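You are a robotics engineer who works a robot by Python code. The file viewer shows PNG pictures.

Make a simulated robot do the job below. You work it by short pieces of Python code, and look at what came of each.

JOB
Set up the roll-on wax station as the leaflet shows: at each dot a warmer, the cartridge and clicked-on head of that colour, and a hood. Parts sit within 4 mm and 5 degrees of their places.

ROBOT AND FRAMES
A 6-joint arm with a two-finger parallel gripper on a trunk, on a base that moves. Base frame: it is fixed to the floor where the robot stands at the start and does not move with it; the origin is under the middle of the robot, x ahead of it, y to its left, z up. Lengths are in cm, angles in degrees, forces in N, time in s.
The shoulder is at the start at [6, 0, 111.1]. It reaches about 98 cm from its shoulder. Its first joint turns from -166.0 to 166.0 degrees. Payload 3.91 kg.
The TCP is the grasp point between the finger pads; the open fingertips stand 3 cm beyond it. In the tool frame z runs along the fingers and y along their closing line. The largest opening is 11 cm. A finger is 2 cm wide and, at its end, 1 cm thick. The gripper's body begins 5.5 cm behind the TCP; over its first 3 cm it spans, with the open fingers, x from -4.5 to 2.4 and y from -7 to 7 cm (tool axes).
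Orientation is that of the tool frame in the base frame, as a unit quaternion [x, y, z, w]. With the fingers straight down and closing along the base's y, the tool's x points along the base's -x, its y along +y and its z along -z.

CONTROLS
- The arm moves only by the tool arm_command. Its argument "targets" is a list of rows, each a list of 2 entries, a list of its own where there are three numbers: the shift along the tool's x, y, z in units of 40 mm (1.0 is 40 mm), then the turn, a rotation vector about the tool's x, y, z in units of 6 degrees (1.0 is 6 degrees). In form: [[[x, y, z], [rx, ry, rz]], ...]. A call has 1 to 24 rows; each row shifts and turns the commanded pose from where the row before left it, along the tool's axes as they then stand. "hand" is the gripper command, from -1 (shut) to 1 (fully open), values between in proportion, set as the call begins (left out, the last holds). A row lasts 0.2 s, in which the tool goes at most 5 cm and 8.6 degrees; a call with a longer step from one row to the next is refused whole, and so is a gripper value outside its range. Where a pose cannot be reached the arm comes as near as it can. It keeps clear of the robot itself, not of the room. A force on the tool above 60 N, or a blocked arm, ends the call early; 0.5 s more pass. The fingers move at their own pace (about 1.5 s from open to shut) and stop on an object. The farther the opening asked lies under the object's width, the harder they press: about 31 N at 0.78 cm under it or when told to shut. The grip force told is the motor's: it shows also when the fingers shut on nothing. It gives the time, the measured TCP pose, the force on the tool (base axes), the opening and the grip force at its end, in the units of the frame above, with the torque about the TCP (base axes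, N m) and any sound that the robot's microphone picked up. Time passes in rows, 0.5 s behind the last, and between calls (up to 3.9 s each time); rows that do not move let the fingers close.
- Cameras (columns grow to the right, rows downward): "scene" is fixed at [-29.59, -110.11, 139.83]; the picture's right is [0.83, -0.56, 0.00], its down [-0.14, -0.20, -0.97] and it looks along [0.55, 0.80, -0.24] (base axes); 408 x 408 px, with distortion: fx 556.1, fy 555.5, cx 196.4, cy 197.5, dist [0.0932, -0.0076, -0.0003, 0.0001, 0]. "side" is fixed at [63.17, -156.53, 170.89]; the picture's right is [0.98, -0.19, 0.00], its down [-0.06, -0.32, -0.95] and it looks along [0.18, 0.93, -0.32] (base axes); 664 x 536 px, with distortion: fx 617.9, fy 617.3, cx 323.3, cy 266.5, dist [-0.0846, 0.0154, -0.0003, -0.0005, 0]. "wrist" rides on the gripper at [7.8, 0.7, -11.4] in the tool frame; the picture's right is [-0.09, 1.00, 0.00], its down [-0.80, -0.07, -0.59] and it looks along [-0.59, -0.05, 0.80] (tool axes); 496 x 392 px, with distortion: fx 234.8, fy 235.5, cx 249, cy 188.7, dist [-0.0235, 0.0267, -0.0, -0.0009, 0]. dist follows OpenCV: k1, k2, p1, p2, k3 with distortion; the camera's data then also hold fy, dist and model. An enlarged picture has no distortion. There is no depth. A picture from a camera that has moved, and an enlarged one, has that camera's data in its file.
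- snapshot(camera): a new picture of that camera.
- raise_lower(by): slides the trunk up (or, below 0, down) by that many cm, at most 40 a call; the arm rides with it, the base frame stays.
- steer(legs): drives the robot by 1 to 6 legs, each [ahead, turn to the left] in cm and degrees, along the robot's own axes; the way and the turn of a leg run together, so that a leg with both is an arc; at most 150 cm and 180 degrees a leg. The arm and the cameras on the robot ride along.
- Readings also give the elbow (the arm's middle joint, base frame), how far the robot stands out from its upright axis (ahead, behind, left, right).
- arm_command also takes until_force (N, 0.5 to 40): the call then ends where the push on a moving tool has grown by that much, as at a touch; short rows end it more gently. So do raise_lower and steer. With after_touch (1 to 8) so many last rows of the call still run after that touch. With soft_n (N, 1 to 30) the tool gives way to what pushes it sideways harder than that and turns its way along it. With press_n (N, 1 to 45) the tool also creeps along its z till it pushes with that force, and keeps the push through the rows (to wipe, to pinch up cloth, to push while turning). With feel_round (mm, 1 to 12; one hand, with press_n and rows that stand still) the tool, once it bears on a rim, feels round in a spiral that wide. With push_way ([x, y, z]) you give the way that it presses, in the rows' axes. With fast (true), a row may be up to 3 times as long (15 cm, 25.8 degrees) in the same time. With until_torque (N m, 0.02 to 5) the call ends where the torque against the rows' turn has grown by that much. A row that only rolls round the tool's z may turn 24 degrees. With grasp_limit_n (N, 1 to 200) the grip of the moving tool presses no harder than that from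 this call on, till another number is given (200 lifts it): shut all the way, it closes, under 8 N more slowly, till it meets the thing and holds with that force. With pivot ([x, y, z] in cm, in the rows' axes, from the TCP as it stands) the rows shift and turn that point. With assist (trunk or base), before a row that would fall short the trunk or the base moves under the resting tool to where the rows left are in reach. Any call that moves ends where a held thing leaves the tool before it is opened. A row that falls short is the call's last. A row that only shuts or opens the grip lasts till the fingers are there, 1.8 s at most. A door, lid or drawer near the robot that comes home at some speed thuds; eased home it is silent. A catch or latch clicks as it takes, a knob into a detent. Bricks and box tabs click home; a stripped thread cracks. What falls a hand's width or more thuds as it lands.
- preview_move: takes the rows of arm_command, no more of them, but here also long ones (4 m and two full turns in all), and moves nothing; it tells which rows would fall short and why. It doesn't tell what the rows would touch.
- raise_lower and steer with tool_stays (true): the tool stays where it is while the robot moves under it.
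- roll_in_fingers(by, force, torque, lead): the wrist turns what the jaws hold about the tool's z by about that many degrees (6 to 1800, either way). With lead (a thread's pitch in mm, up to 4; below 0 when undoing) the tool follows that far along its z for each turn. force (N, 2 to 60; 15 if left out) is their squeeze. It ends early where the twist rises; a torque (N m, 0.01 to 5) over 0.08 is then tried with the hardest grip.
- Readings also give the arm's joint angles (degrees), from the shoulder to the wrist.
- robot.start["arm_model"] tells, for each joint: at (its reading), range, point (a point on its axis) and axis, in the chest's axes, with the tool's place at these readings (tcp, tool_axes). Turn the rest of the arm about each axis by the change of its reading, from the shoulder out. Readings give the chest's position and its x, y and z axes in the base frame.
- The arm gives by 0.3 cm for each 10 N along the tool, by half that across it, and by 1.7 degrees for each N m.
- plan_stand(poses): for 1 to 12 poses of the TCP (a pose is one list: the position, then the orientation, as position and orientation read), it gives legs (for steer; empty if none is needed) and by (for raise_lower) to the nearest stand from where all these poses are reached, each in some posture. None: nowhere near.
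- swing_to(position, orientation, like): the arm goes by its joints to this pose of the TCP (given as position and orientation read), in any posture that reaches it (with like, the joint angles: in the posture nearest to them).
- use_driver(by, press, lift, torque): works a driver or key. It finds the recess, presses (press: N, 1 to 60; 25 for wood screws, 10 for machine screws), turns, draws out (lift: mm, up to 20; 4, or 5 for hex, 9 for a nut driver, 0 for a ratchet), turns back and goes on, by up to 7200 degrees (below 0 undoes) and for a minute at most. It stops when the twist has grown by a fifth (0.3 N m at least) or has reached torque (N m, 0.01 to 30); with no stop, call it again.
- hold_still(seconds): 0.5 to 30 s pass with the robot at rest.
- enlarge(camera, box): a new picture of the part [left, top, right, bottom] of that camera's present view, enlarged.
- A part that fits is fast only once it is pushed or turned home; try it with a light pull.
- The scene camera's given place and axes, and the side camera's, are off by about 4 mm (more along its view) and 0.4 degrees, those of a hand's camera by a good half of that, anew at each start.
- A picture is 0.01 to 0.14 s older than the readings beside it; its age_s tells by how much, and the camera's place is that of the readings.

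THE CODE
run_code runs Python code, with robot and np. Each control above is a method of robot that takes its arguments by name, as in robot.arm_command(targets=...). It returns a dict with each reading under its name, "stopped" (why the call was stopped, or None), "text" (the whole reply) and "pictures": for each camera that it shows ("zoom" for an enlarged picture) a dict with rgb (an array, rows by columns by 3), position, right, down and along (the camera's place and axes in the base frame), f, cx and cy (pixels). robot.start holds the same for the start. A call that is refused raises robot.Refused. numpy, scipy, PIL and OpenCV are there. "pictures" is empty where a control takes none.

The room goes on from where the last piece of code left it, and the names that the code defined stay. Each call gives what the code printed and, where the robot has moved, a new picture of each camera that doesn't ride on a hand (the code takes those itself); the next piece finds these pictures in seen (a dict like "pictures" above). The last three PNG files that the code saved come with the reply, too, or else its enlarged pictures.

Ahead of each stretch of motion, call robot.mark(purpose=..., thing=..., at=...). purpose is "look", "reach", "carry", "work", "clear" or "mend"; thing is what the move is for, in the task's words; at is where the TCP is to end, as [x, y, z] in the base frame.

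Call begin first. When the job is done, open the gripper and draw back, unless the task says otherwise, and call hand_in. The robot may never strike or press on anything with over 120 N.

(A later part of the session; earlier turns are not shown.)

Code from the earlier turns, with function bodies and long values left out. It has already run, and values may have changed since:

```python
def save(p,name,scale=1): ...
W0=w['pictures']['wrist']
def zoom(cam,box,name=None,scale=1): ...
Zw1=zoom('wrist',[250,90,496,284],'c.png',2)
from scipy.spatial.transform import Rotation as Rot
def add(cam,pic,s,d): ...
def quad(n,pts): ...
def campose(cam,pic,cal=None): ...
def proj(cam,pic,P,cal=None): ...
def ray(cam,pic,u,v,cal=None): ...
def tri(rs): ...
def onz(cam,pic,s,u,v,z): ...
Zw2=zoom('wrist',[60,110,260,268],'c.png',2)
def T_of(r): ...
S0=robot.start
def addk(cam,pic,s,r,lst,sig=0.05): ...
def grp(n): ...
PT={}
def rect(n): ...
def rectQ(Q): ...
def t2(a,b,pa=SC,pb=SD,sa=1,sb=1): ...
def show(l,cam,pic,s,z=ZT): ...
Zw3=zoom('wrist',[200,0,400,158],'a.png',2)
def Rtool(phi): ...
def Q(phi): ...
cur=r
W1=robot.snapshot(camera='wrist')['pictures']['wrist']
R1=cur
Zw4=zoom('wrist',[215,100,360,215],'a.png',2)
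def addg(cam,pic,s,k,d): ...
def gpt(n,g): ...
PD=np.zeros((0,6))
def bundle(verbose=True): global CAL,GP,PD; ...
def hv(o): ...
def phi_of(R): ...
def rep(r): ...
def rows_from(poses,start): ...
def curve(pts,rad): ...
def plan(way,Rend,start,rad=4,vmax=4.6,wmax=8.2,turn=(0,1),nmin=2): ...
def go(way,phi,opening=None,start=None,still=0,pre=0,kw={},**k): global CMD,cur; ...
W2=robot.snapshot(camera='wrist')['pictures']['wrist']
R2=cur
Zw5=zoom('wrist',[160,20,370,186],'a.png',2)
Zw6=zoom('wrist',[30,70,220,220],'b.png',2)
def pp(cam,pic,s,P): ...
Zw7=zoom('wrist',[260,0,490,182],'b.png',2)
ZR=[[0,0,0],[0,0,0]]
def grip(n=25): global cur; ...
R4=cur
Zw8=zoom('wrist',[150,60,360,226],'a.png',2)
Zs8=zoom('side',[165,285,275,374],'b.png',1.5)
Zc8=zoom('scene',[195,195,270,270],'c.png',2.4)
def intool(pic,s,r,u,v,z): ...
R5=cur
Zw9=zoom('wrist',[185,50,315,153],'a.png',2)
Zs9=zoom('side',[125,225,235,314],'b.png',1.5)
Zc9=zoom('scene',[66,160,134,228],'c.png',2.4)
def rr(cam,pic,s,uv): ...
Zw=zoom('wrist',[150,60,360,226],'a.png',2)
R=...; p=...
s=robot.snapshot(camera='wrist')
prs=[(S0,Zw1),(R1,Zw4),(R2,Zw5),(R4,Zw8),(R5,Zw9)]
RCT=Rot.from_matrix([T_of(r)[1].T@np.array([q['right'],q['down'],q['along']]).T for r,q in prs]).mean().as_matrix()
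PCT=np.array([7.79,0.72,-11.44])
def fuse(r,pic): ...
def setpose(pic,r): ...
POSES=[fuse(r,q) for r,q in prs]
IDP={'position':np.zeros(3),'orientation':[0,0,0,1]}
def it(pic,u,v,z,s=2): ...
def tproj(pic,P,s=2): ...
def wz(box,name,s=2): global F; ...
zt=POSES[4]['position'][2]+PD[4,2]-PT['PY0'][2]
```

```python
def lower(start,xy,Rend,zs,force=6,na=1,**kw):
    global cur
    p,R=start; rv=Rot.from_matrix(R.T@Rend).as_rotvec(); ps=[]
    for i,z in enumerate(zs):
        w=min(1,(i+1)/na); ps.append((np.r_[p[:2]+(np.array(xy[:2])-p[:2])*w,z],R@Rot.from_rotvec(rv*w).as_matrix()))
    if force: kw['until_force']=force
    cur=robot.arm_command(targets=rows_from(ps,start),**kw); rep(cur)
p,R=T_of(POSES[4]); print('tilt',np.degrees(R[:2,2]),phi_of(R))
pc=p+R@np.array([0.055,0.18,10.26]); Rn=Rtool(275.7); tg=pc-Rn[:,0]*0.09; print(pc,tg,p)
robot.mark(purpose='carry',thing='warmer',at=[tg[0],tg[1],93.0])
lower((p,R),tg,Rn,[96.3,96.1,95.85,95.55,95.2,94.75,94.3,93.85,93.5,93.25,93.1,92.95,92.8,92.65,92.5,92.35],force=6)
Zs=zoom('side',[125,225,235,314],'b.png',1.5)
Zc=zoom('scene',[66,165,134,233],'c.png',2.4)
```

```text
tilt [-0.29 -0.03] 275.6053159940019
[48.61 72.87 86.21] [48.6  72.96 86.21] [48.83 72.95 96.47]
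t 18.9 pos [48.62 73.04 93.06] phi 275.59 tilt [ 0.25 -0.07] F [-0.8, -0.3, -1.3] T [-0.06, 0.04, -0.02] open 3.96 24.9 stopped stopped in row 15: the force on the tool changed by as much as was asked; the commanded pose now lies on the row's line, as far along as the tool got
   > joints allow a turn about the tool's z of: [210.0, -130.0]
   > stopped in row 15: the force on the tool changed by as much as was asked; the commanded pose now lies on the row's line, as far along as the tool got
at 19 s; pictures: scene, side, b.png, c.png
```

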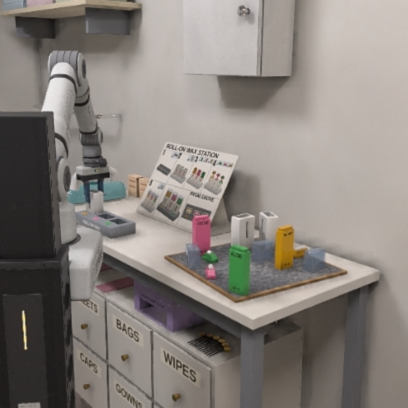

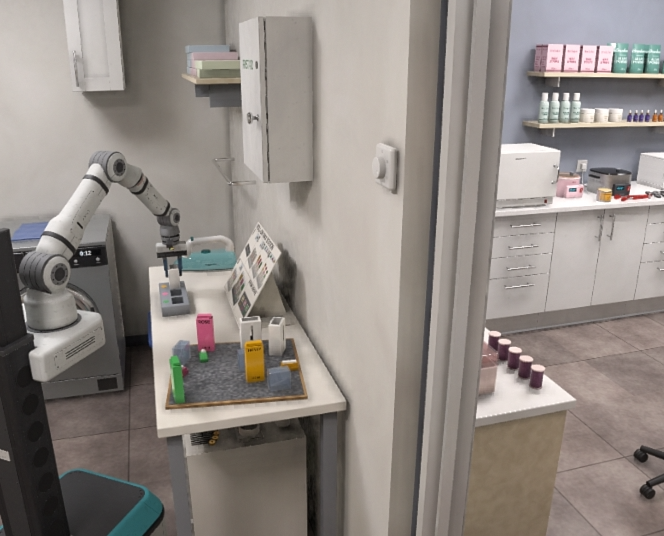

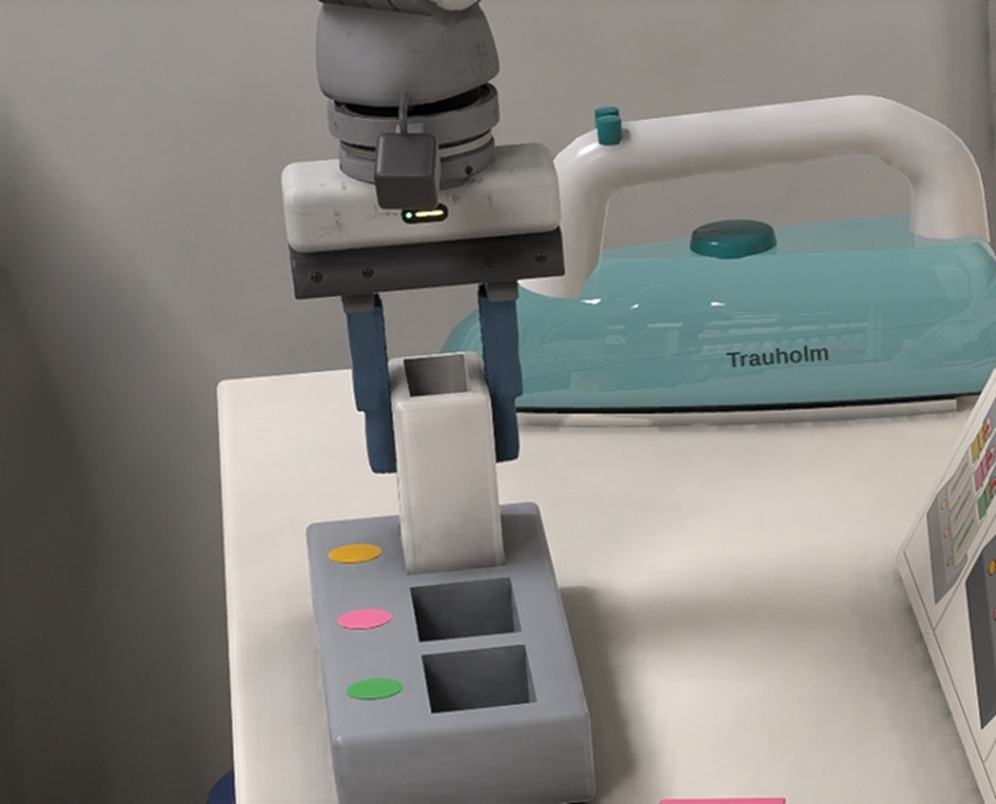

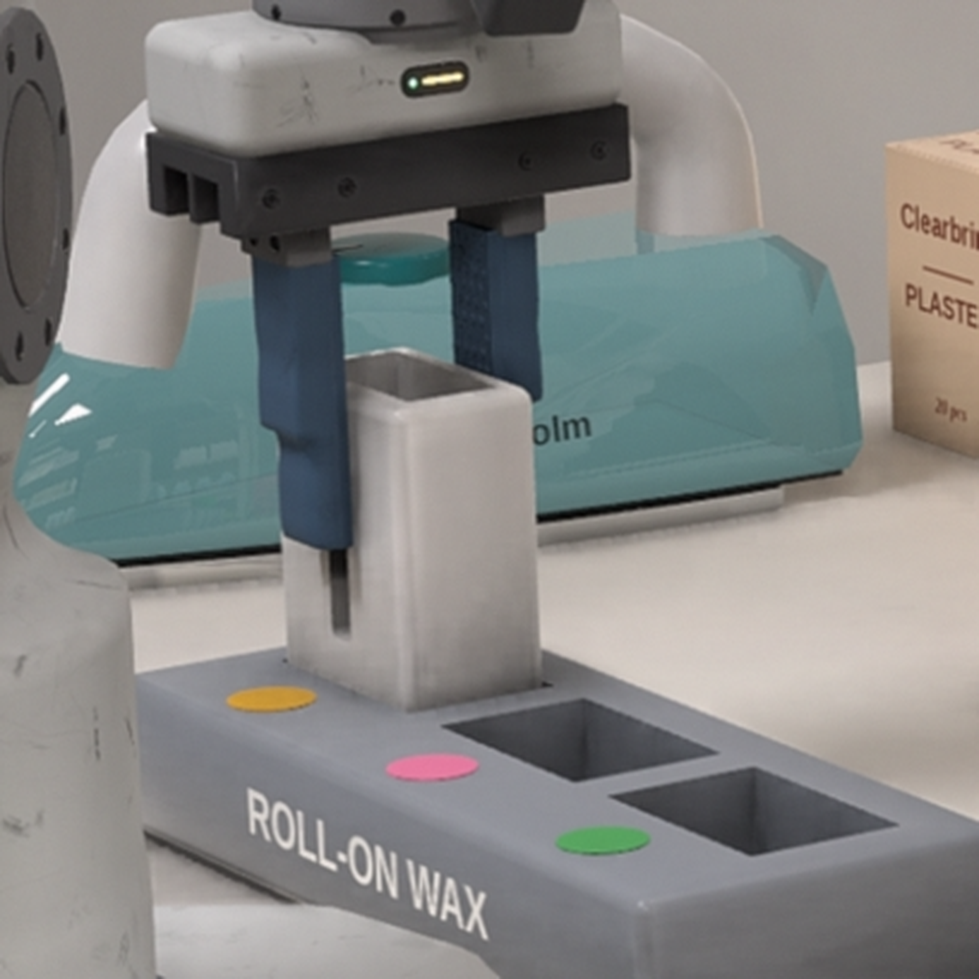

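```python
def release(o):
    global cur
    cur=robot.arm_command(targets=[ZR],hand=hv(o)); rep(cur)
def here():
    global F
    z=robot.snapshot(camera='wrist')['pictures']['wrist']; F=fuse(cur,z); return T_of(F)
p,R=T_of(cur)
robot.mark(purpose='clear',thing='warmer',at=[p[0],p[1],p[2]])
release(6.2)
st=here(); p=st[0]
c,yaw,_,_=rect('WB')
robot.mark(purpose='reach',thing='warmer',at=[c[0],c[1],92.5])
go([[p[0],p[1],101.5],[c[0],c[1],101.5],[c[0],c[1],98]],yaw+180,start=st,rad=[4,3.5],turn=(.1,.92))
Zw=wz([150,50,370,224],'a.png'); print(pp('wrist',Zw,2,[PT['WB%d'%i] for i in range(4)]))
```

```text
t 19.6 pos [48.63 73.06 93.04] phi 275.59 tilt [ 0.25 -0.07] F [-0.7, 0.5, -0.5] T [0.0, 0.01, 0.0] open 6.17 0.0 stopped None
   > mean force: [0.17, -0.02, -0.59]
   > joints allow a turn about the tool's z of: [210.0, -130.0]
rows 19
t 23.9 pos [73.79 18.59 97.61] phi 183.21 tilt [-0.24  0.45] F [0.6, -0.1, -0.2] T [0.03, 0.0, -0.01] open 6.17 0.0 stopped None
   > joints allow a turn about the tool's z of: [180.0, -160.0]
[[505.0, 263.0], [520.0, 559.0], [376.0, 569.0], [331.0, 277.0]]
at 24 s; pictures: scene, side, a.png
```

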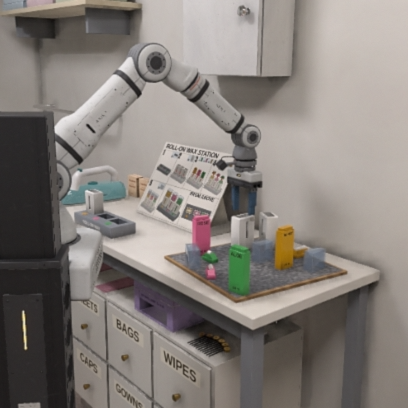

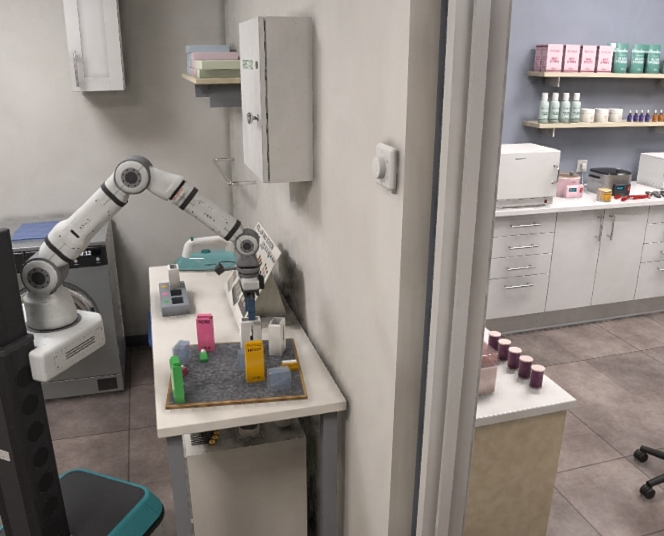

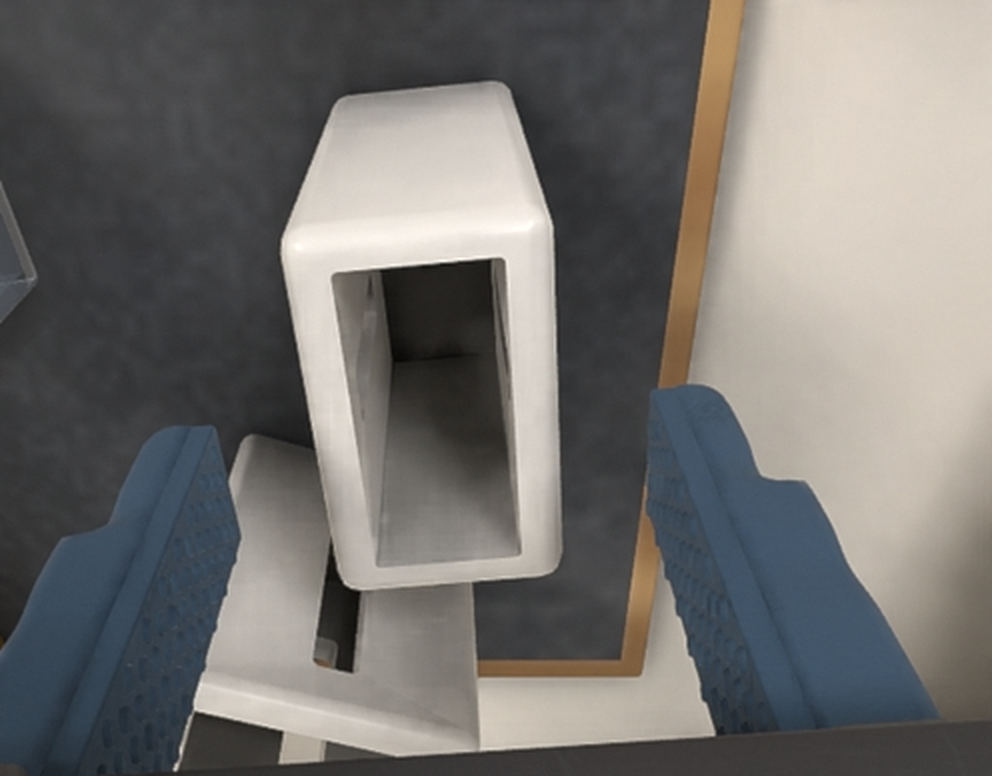

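```python
Rc=Rtool(180+59.3)
for Rs,ph in [(T_of(R1)[1],289.7),(T_of(R2)[1],290.6),(T_of(R4)[1],275.8),(T_of(POSES[4])[1],275.7),(st[1],183.0)]:
    Rc=Rc@Rs.T@Rtool(ph); print(np.degrees(Rc[:2,2]),phi_of(Rc))
print('now',np.degrees(T_of(F)[1][:2,2]),phi_of(T_of(F)[1]),F['position'])
def wrect(pic,l,z,s=2): return rectQ(np.array([onz('wrist',pic,s,u,v,z) for u,v in l]))
print(wrect(Zw,[(505,257),(521,555),(376,567),(330,274)],93.5))
```

```text
[-0.06  0.1 ] 289.6665500559788
[0.04 0.03] 290.8889549100506
[-0.25  0.23] 275.6584215904798
[0.04 0.26] 275.75310636801646
[-0.13  0.35] 183.11324641648233
now [-0.24  0.49] 183.16185354055557 [73.8  18.58 97.65]
(array([73.69, 18.57, 93.5 ]), 3.4, 5.11, 2.53)
at 24 s; pictures: none, as the robot has not moved
```

```python
PC=np.array(F['position']); RC=Rc.copy()
def _after(ps):
    global PC,RC
    PC,RC=np.array(ps[-1][0],float),ps[-1][1]
    if cur['stopped']: PC[2]=cur['position'][2]; print('   !! stopped')
    print('   reading-cmd',np.array(cur['position'])-PC)
def go(way,phi,opening=None,still=0,pre=0,kw={},**k):
    global cur
    start=(PC,RC); Rend=Rtool(phi) if np.isscalar(phi) else phi
    ps=plan(way,Rend,start,**k)
    rows=[ZR]*pre+rows_from(ps,start)+[ZR]*still
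    a=dict(kw)
    if opening is not None: a['hand']=hv(opening)
    print('rows',len(rows))
    while rows:
        cur=robot.arm_command(targets=rows[:24],**a); rows=rows[24:]; rep(cur)
        if cur['stopped']: break
    _after(ps)
    if cur['stopped'] and 'until_force' not in a: raise RuntimeError('stopped')
def lower(xy,Rend,zs,force=6,na=1,**kw):
    global cur
    if np.isscalar(Rend): Rend=Rtool(Rend)
    p,R=PC,RC; rv=Rot.from_matrix(R.T@Rend).as_rotvec(); ps=[]
    for i,z in enumerate(zs):
        w=min(1,(i+1)/na); ps.append((np.r_[p[:2]+(np.array(xy[:2])-p[:2])*w,z],R@Rot.from_rotvec(rv*w).as_matrix()))
    if force: kw['until_force']=force
    cur=robot.arm_command(targets=rows_from(ps,(p,R)),**kw); rep(cur); _after(ps)
def rep(r):
    p,R=T_of(r); print('t',r['clock'],'pos',p,'phi %.2f'%phi_of(R),'tilt',np.degrees(R[:2,2]),'F',r['ft_force'],'T',r['ft_torque'],'open',r['opening'],r['finger_force'])
    for l in r['text'].split('\n'):
        if l.split(':')[0] not in ('clock','position','orientation','ft_force','ft_torque','opening','finger_force','joint angles','elbow','trunk travel left (down, up)','robot x, y, heading','stands out','chest position','chest axes',"joints allow a turn about the tool's z of"): print('   >',l)
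robot.mark(purpose='reach',thing='warmer',at=[73.72,18.57,92.5])
go([[73.72,18.57,92.55]],183.2,nmin=4)
grip(25)
Zw=wz([150,60,360,226],'a.png'); print(F['position'])
```

```text
rows 4
t 25.1 pos [73.66 18.62 92.68] phi 183.09 tilt [-0.11 -0.12] F [0.2, 0.2, 0.9] T [-0.02, 0.0, 0.05] open 6.17 0.0
   reading-cmd [-0.06  0.05  0.13]
t 26.7 pos [73.68 18.62 92.63] phi 183.09 tilt [-0.11 -0.12] F [0.1, -0.4, 0.2] T [-0.03, -0.03, 0.0] open 3.97 25.1
   > mean force: [0.15, -0.36, 0.1]
[73.71 18.61 92.63]
at 27 s; pictures: scene, side, a.png
```

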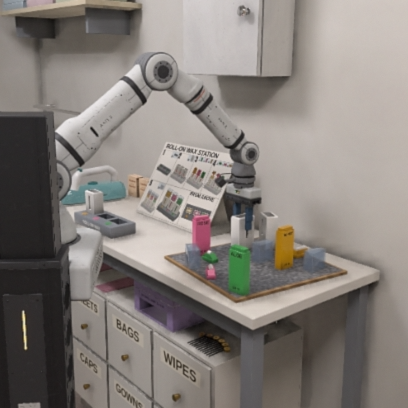

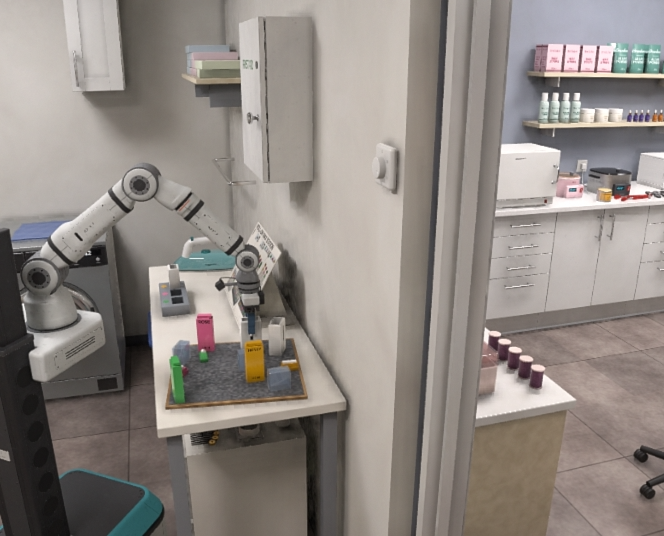

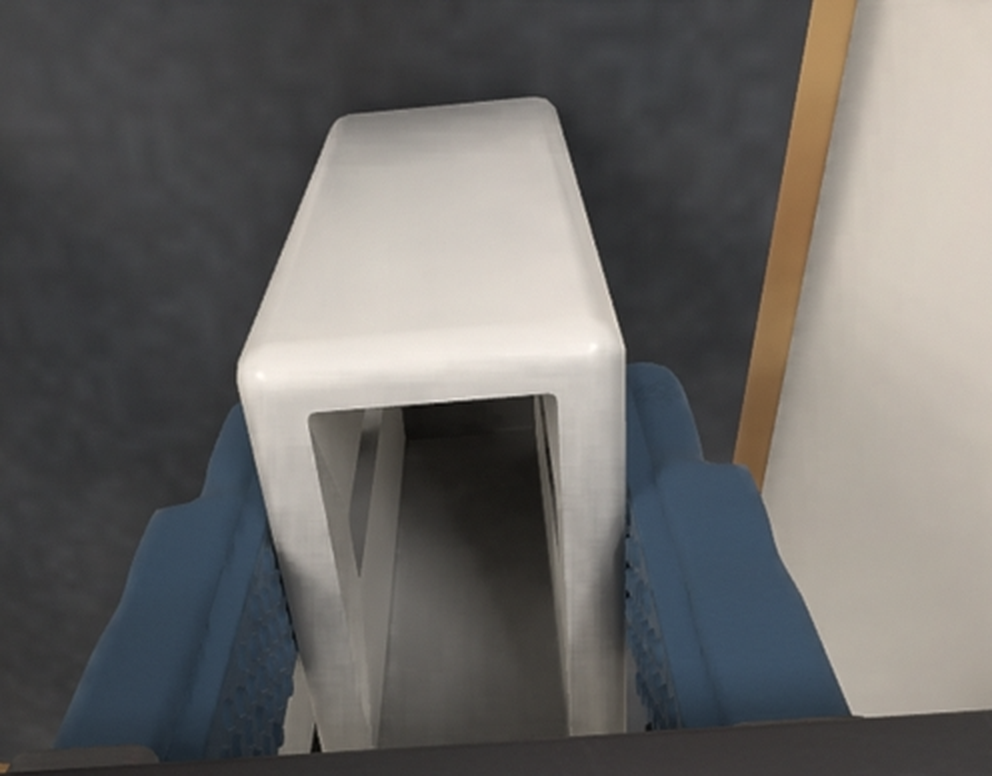

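```python
print('top',it(Zw,308,415,-.87),it(Zw,559,393,-.87),'bottom',it(Zw,345,115,9.25),it(Zw,540,97,9.25))
PHI=275.7; ex=Rtool(PHI)[:,0]; ey=Rtool(PHI)[:,1]
c=rect('PP')[0]; tg=c-ex*0.04
robot.mark(purpose='carry',thing='warmer',at=[tg[0],tg[1],93.1])
go([[PC[0],PC[1],101.5],[tg[0],tg[1],101.5],[tg[0],tg[1],96.4]],PHI,rad=[4,4],turn=(.08,.9),still=1)
Zw=wz([185,50,315,153],'a.png'); print(F['position'])
print(pp('wrist',Zw,2,[PT['PP%d'%i] for i in (2,3)]))
```

```text
top [ 2.53 -1.27 -0.87] [ 2.55  1.29 -0.87] bottom [ 3.15 -1.7   9.25] [3.15 1.68 9.25]
rows 18
t 30.5 pos [49.27 64.89 96.34] phi 275.68 tilt [ 0.33 -0.15] F [-0.1, 0.6, -1.9] T [-0.01, 0.0, 0.0] open 3.97 24.4
   reading-cmd [-0.12 -0.06 -0.06]
[49.27 64.92 96.32]
[[258.0, 236.0], [629.0, 198.0]]
at 31 s; pictures: scene, side, a.png
```

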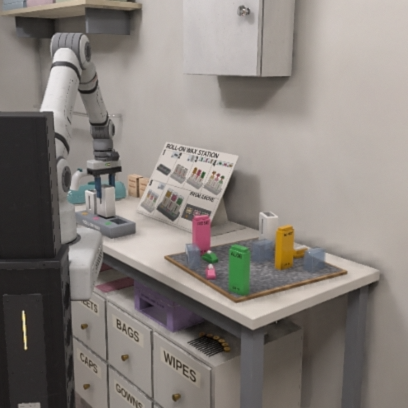

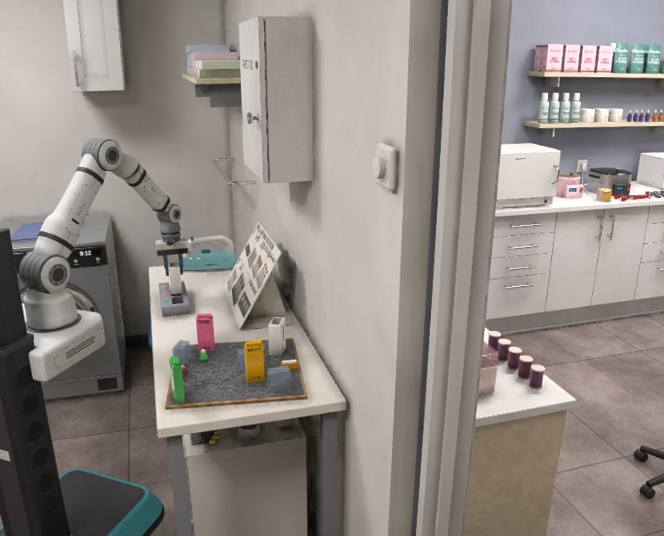

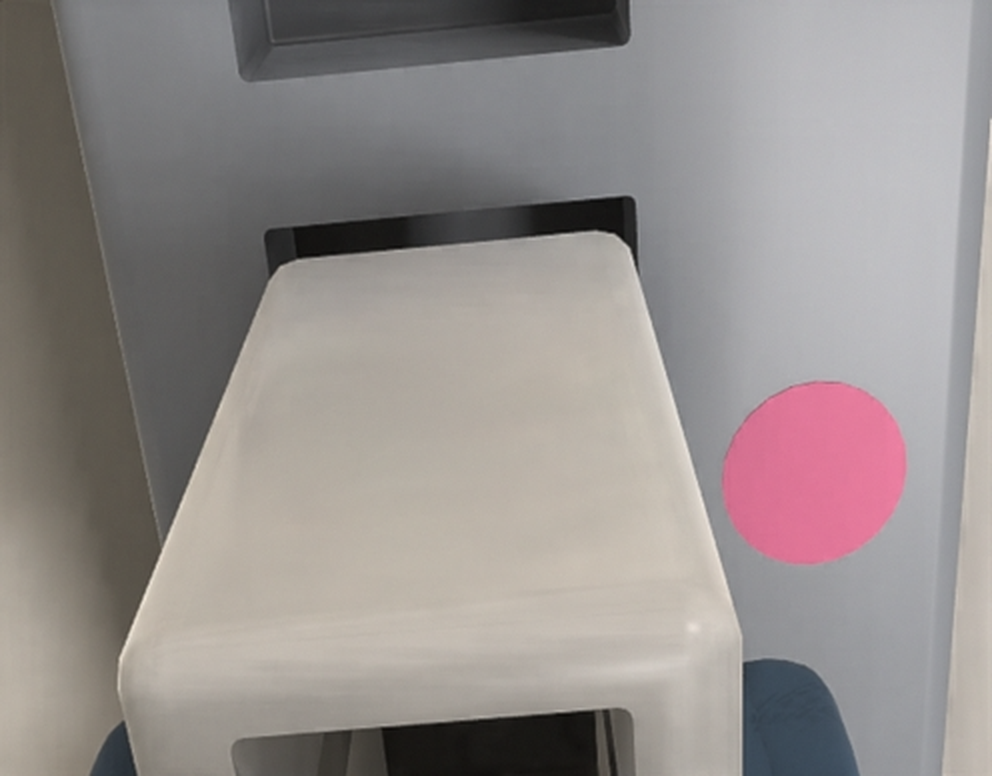

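```python
zt=F['position'][2]-86.2
a,b=it(Zw,263,230,zt),it(Zw,636,195,zt); wa,wb=it(Zw,299,259,9.25),it(Zw,598,230,9.25); print(a,b,wa,wb)
dx=(a[0]+b[0])/2-3.25-((wa[0]+wb[0])/2-3.13); dy=(a[1]+b[1])/2; print(dx,dy)
assert abs(dx)<.2 and abs(dy)<.2
tg=PC+ex*dx+ey*dy
lower(tg,PHI,[96.2,95.95,95.65,95.25,94.8,94.35,93.9,93.55,93.3,93.15,93.0,92.85,92.7,92.55,92.4,92.25],force=6)
```

```text
[ 3.31 -2.07 10.12] [ 3.31  2.07 10.12] [ 3.16 -1.61  9.25] [3.17 1.6  9.25]
0.02049703675118142 0.0013211704665798685
t 33.9 pos [49.4  64.88 93.08] phi 275.68 tilt [ 0.33 -0.15] F [0.0, -0.2, -1.4] T [-0.04, -0.03, -0.02] open 3.97 24.5
   > stopped in row 14: the force on the tool changed by as much as was asked; the commanded pose now lies on the row's line, as far along as the tool got
   !! stopped
   reading-cmd [ 0.01 -0.05  0.  ]
at 34 s; pictures: scene, side
```

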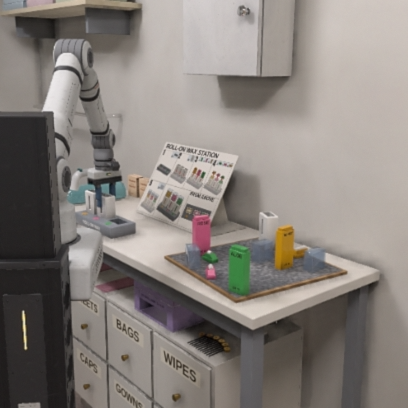

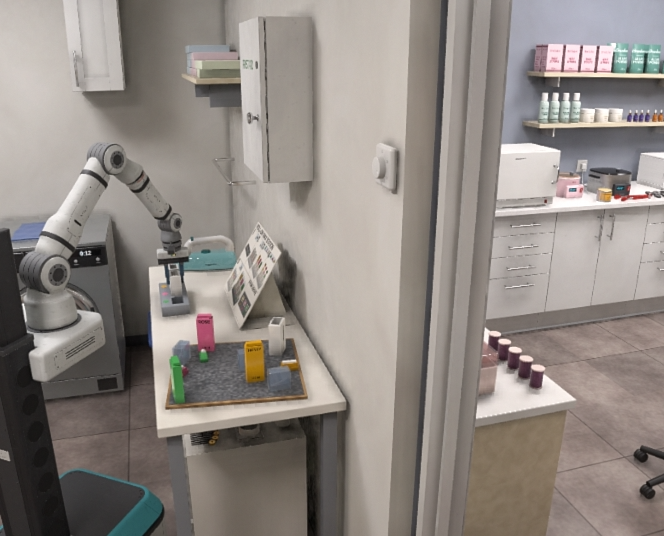

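```python
robot.mark(purpose='clear',thing='warmer',at=PC.tolist())
release(6.2)
c,yaw,_,_=rect('WC')
robot.mark(purpose='reach',thing='warmer',at=[c[0],c[1],92.5])
go([[PC[0],PC[1],101.5],[c[0],c[1],101.5],[c[0],c[1],97.8]],yaw+180,rad=[4,3.5],turn=(.1,.92))
Zw=wz([150,50,370,224],'a.png'); print(pp('wrist',Zw,2,[PT['WC%d'%i] for i in range(4)]))
Wc=robot.snapshot(camera='wrist')['pictures']['wrist']; setpose(Wc,F); save(Wc,'b.png',2)
```

```text
t 34.4 pos [49.41 64.91 93.06] phi 275.68 tilt [ 0.33 -0.15] F [-1.0, -0.2, 0.4] T [0.02, 0.0, 0.02] open 6.16 0.0
   > mean force: [0.2, -0.24, -0.63]
rows 18
t 38.4 pos [81.58 15.65 97.78] phi 250.94 tilt [ 0.13 -0.19] F [-0.4, 0.2, 0.1] T [0.01, 0.01, 0.0] open 6.16 0.0
   reading-cmd [-0.03  0.01 -0.02]
[[519.0, 555.0], [377.0, 567.0], [336.0, 279.0], [508.0, 256.0]]
at 38 s; pictures: scene, side, a.png, b.png
```

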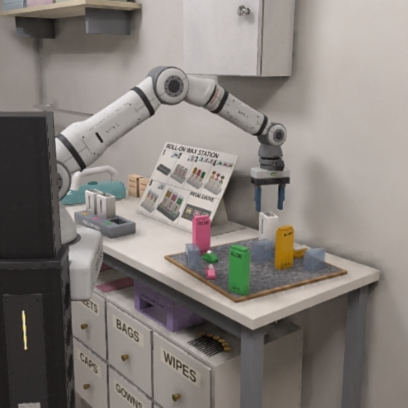

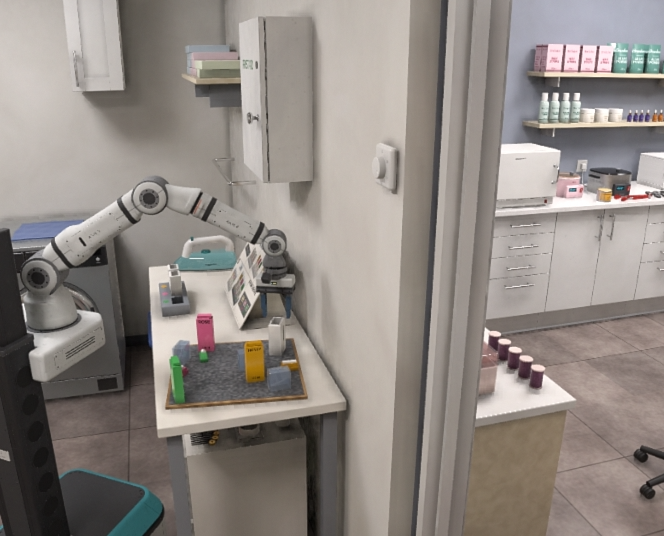

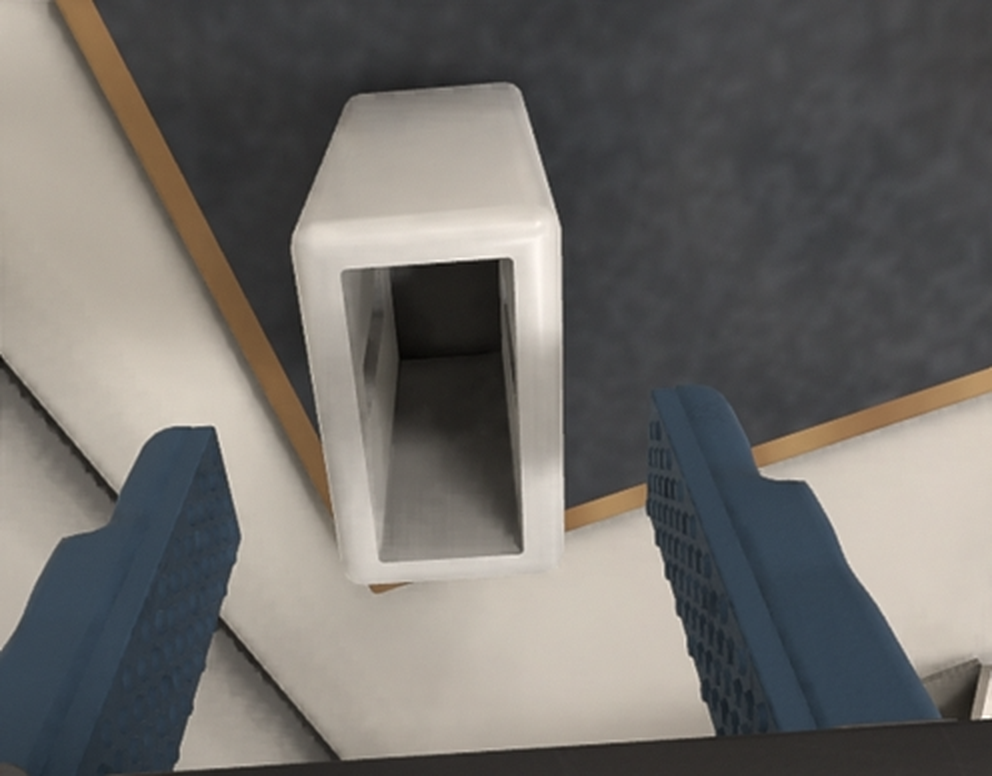

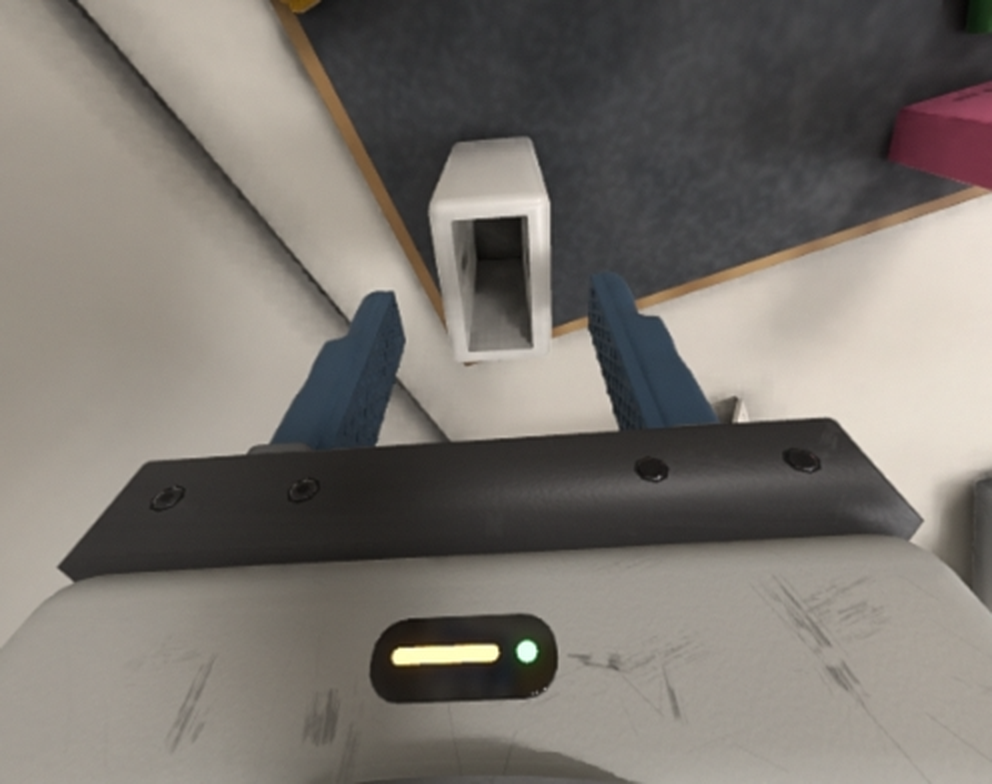

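```python
c,yaw,_,_=wrect(Zw,[(523,553),(380,562),(340,270),(513,257)],93.5); print(c,yaw)
robot.mark(purpose='reach',thing='warmer',at=[c[0],c[1],92.6])
go([[c[0],c[1],92.6]],yaw+180,nmin=4,turn=(0,.6))
grip(25)
Zw0=wz([150,60,360,226],'b.png'); print(F['position'])
assert 3.8<cur['opening']<4.1
c=rect('PG')[0]; tg=c
robot.mark(purpose='carry',thing='warmer',at=[tg[0],tg[1],93.1])
go([[PC[0],PC[1],101.5],[tg[0],tg[1],101.5],[tg[0],tg[1],96.4]],PHI,rad=[4,4],turn=(.08,.9),still=1)
Zw=wz([185,50,315,153],'a.png'); print(F['position'])
print(pp('wrist',Zw,2,[PT['PG%d'%i] for i in (2,3)]))
```

```text
[81.52 15.6  93.5 ] 70.3
rows 4
t 39.6 pos [81.61 15.52 92.61] phi 250.46 tilt [ 0.13 -0.19] F [0.8, 0.3, 0.3] T [0.03, 0.02, -0.01] open 6.16 0.0
   reading-cmd [ 0.09 -0.08  0.01]
t 40.8 pos [81.64 15.52 92.58] phi 250.46 tilt [ 0.13 -0.19] F [0.5, 0.6, -0.2] T [0.0, 0.0, -0.01] open 3.98 23.5
   > mean force: [-0.13, 0.1, 0.01]
[81.65 15.59 92.63]
rows 18
t 44.6 pos [50.25 57.06 96.26] phi 275.59 tilt [-0.08 -0.08] F [-0.2, 0.0, -1.3] T [-0.02, 0.05, -0.02] open 3.97 23.6
   reading-cmd [ 0.06  0.13 -0.14]
[50.21 57.07 96.28]
[[266.0, 225.0], [636.0, 188.0]]
at 45 s; pictures: scene, side, b.png, a.png
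```

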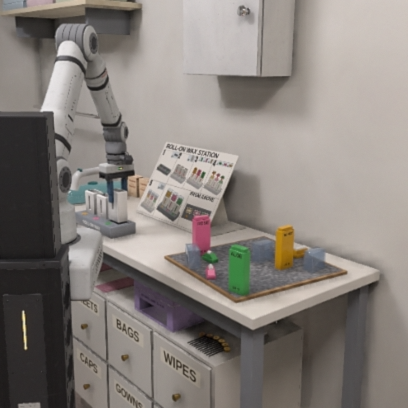

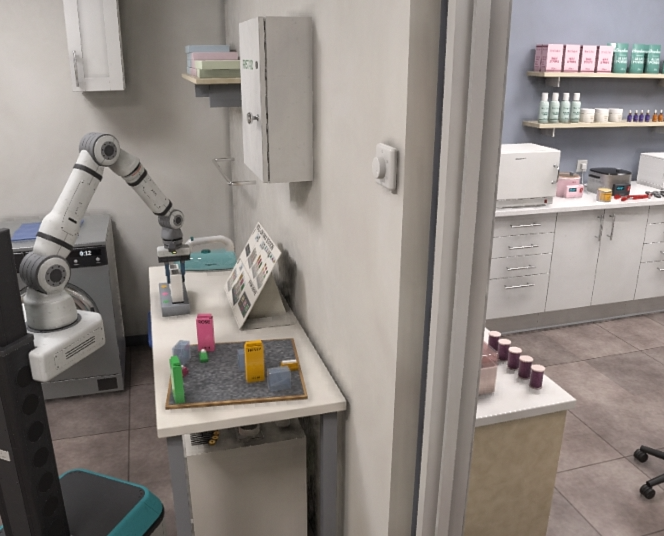

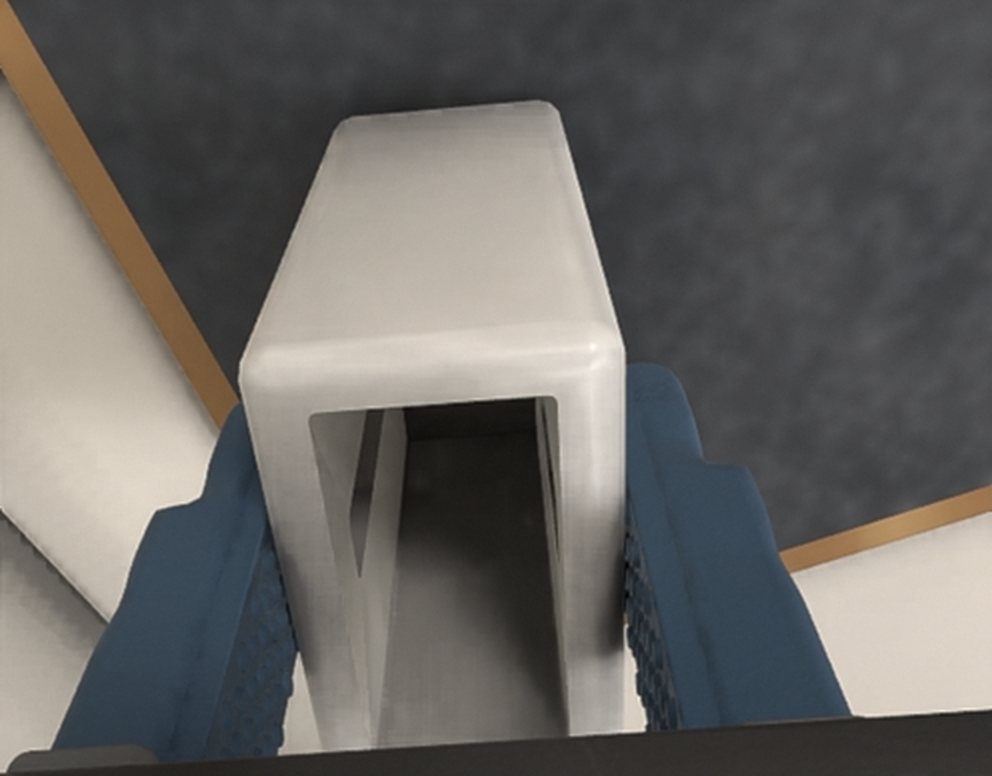

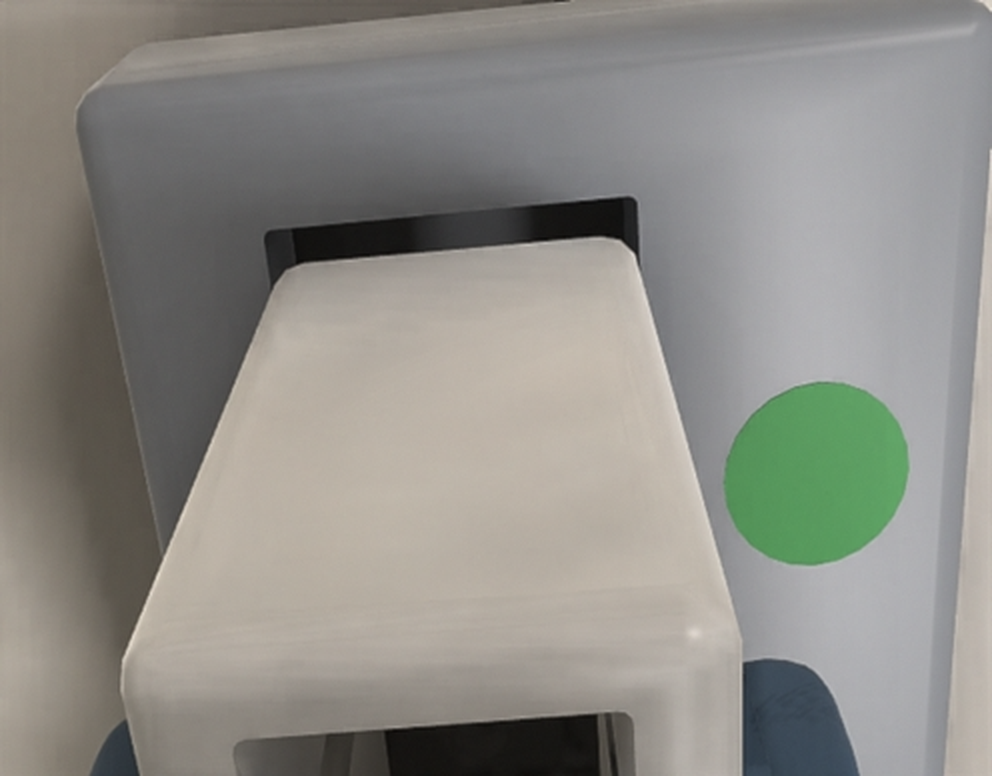

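```python
zt=F['position'][2]-86.2
a,b=it(Zw,263,231,zt),it(Zw,637,195,zt); wa,wb=it(Zw,303,263,9.25),it(Zw,603,236,9.25); print(a,b,wa,wb)
dx=(a[0]+b[0])/2-3.25-((wa[0]+wb[0])/2-3.13); dy=(a[1]+b[1])/2-0.02; print(dx,dy)
assert abs(dx)<.2 and abs(dy)<.2
tg=PC+ex*dx+ey*dy
lower(tg,PHI,[96.2,95.95,95.65,95.25,94.8,94.35,93.9,93.55,93.3,93.15,93.0,92.85,92.7,92.55,92.4,92.25],force=6)
Zs=zoom('side',[125,235,235,324],'b.png',1.5)
Zc=zoom('scene',[70,172,138,240],'c.png',2.4)
```

```text
[ 3.3  -2.06 10.08] [ 3.31  2.08 10.08] [ 3.12 -1.58  9.25] [3.11 1.65 9.25]
0.07699432094348824 -0.012505843193450588
t 47.7 pos [50.21 56.92 93.08] phi 275.59 tilt [-0.08 -0.08] F [0.2, -0.4, -2.2] T [-0.03, 0.03, -0.02] open 3.97 23.7
   > stopped in row 13: the force on the tool changed by as much as was asked; the commanded pose now lies on the row's line, as far along as the tool got
   !! stopped
   reading-cmd [-0.    0.06  0.  ]
at 48 s; pictures: scene, side, b.png, c.png
```

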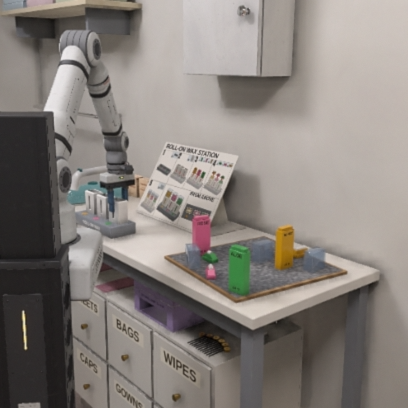

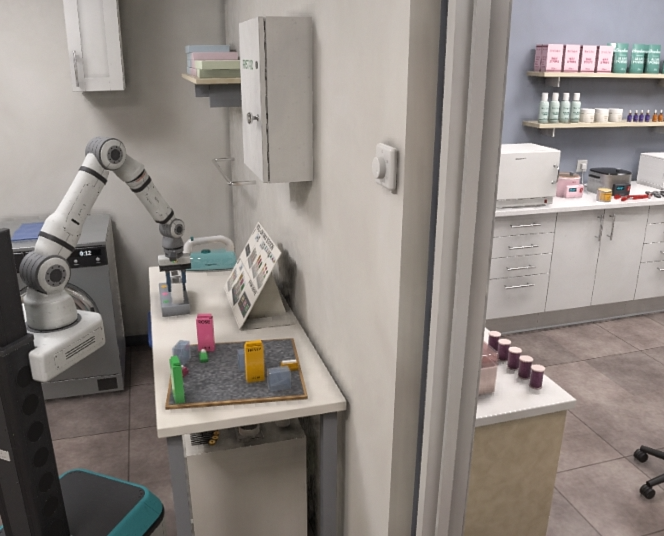

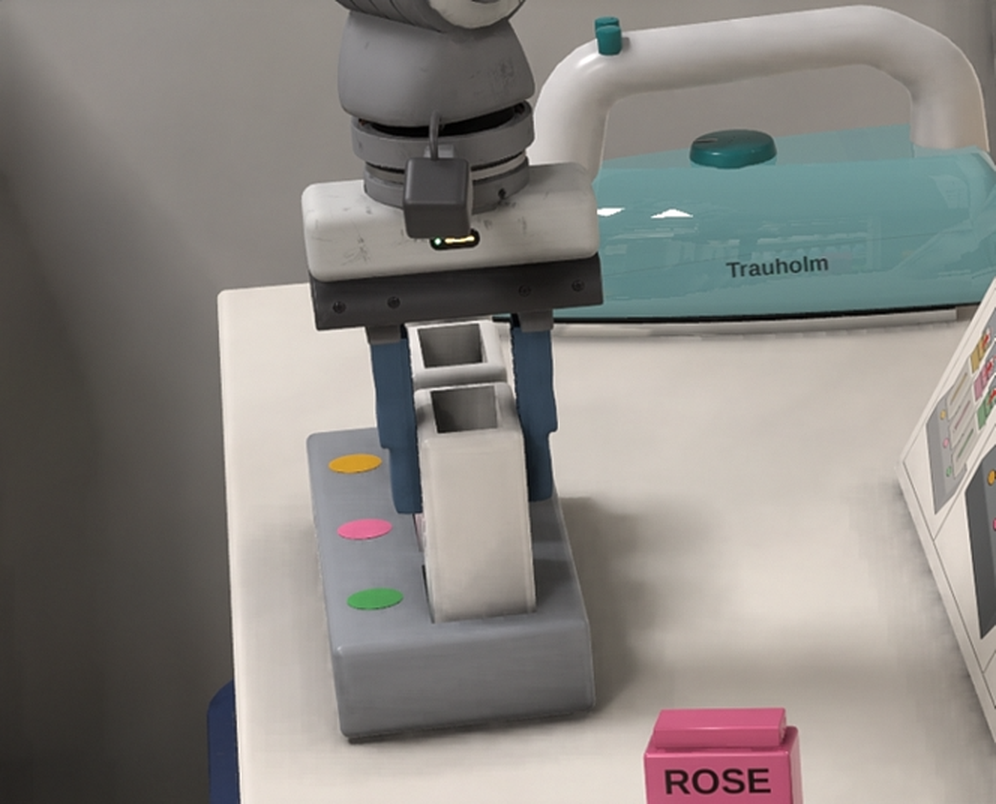

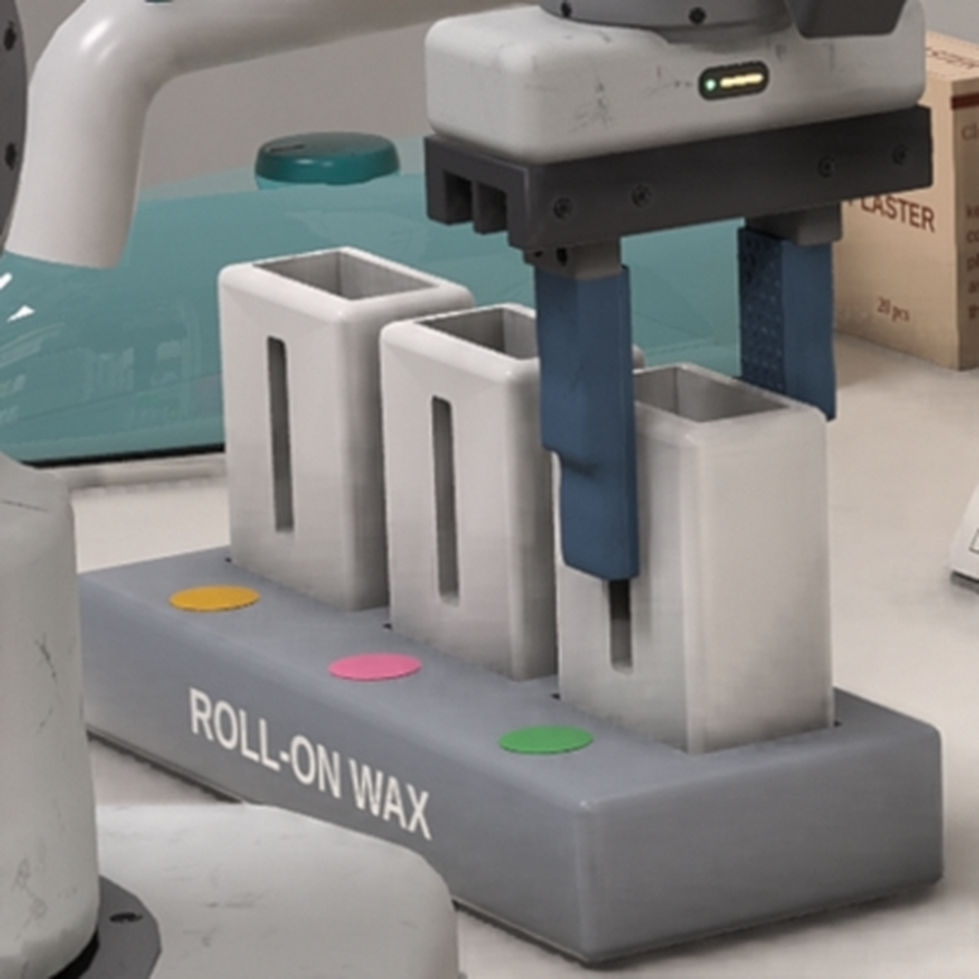

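```python
robot.mark(purpose='clear',thing='warmer',at=PC.tolist())
release(5.4)
c,yaw,_,_=rect('CH')
robot.mark(purpose='reach',thing='honey cartridge',at=[c[0],c[1],95.45])
go([[PC[0],PC[1],102.5],[c[0],c[1],103],[c[0],c[1],99.5]],yaw+180,rad=[4,3.3],turn=(.1,.92))
Zw=wz([160,60,340,202],'a.png'); print(pp('wrist',Zw,2,[PT['CH%d'%i] for i in range(4)]))
ZwH=wz([60,40,460,240],'b.png')
Zs10=zoom('side',[125,235,235,324],'c.png',1.5)
```

```text
t 48.5 pos [50.13 56.85 93.03] phi 275.59 tilt [-0.08 -0.08] F [0.2, 0.1, 0.1] T [-0.03, 0.0, 0.0] open 5.38 0.2
   > mean force: [0.07, 0.03, -0.86]
rows 19
t 52.7 pos [73.25 -0.79 99.6 ] phi 185.16 tilt [0.11 0.12] F [0.2, -0.2, 0.6] T [-0.01, 0.0, 0.0] open 5.38 0.0
   reading-cmd [-0.01 -0.01  0.1 ]
[[533.0, 293.0], [552.0, 588.0], [441.0, 596.0], [403.0, 303.0]]
at 53 s; pictures: scene, side, a.png, b.png, c.png
```

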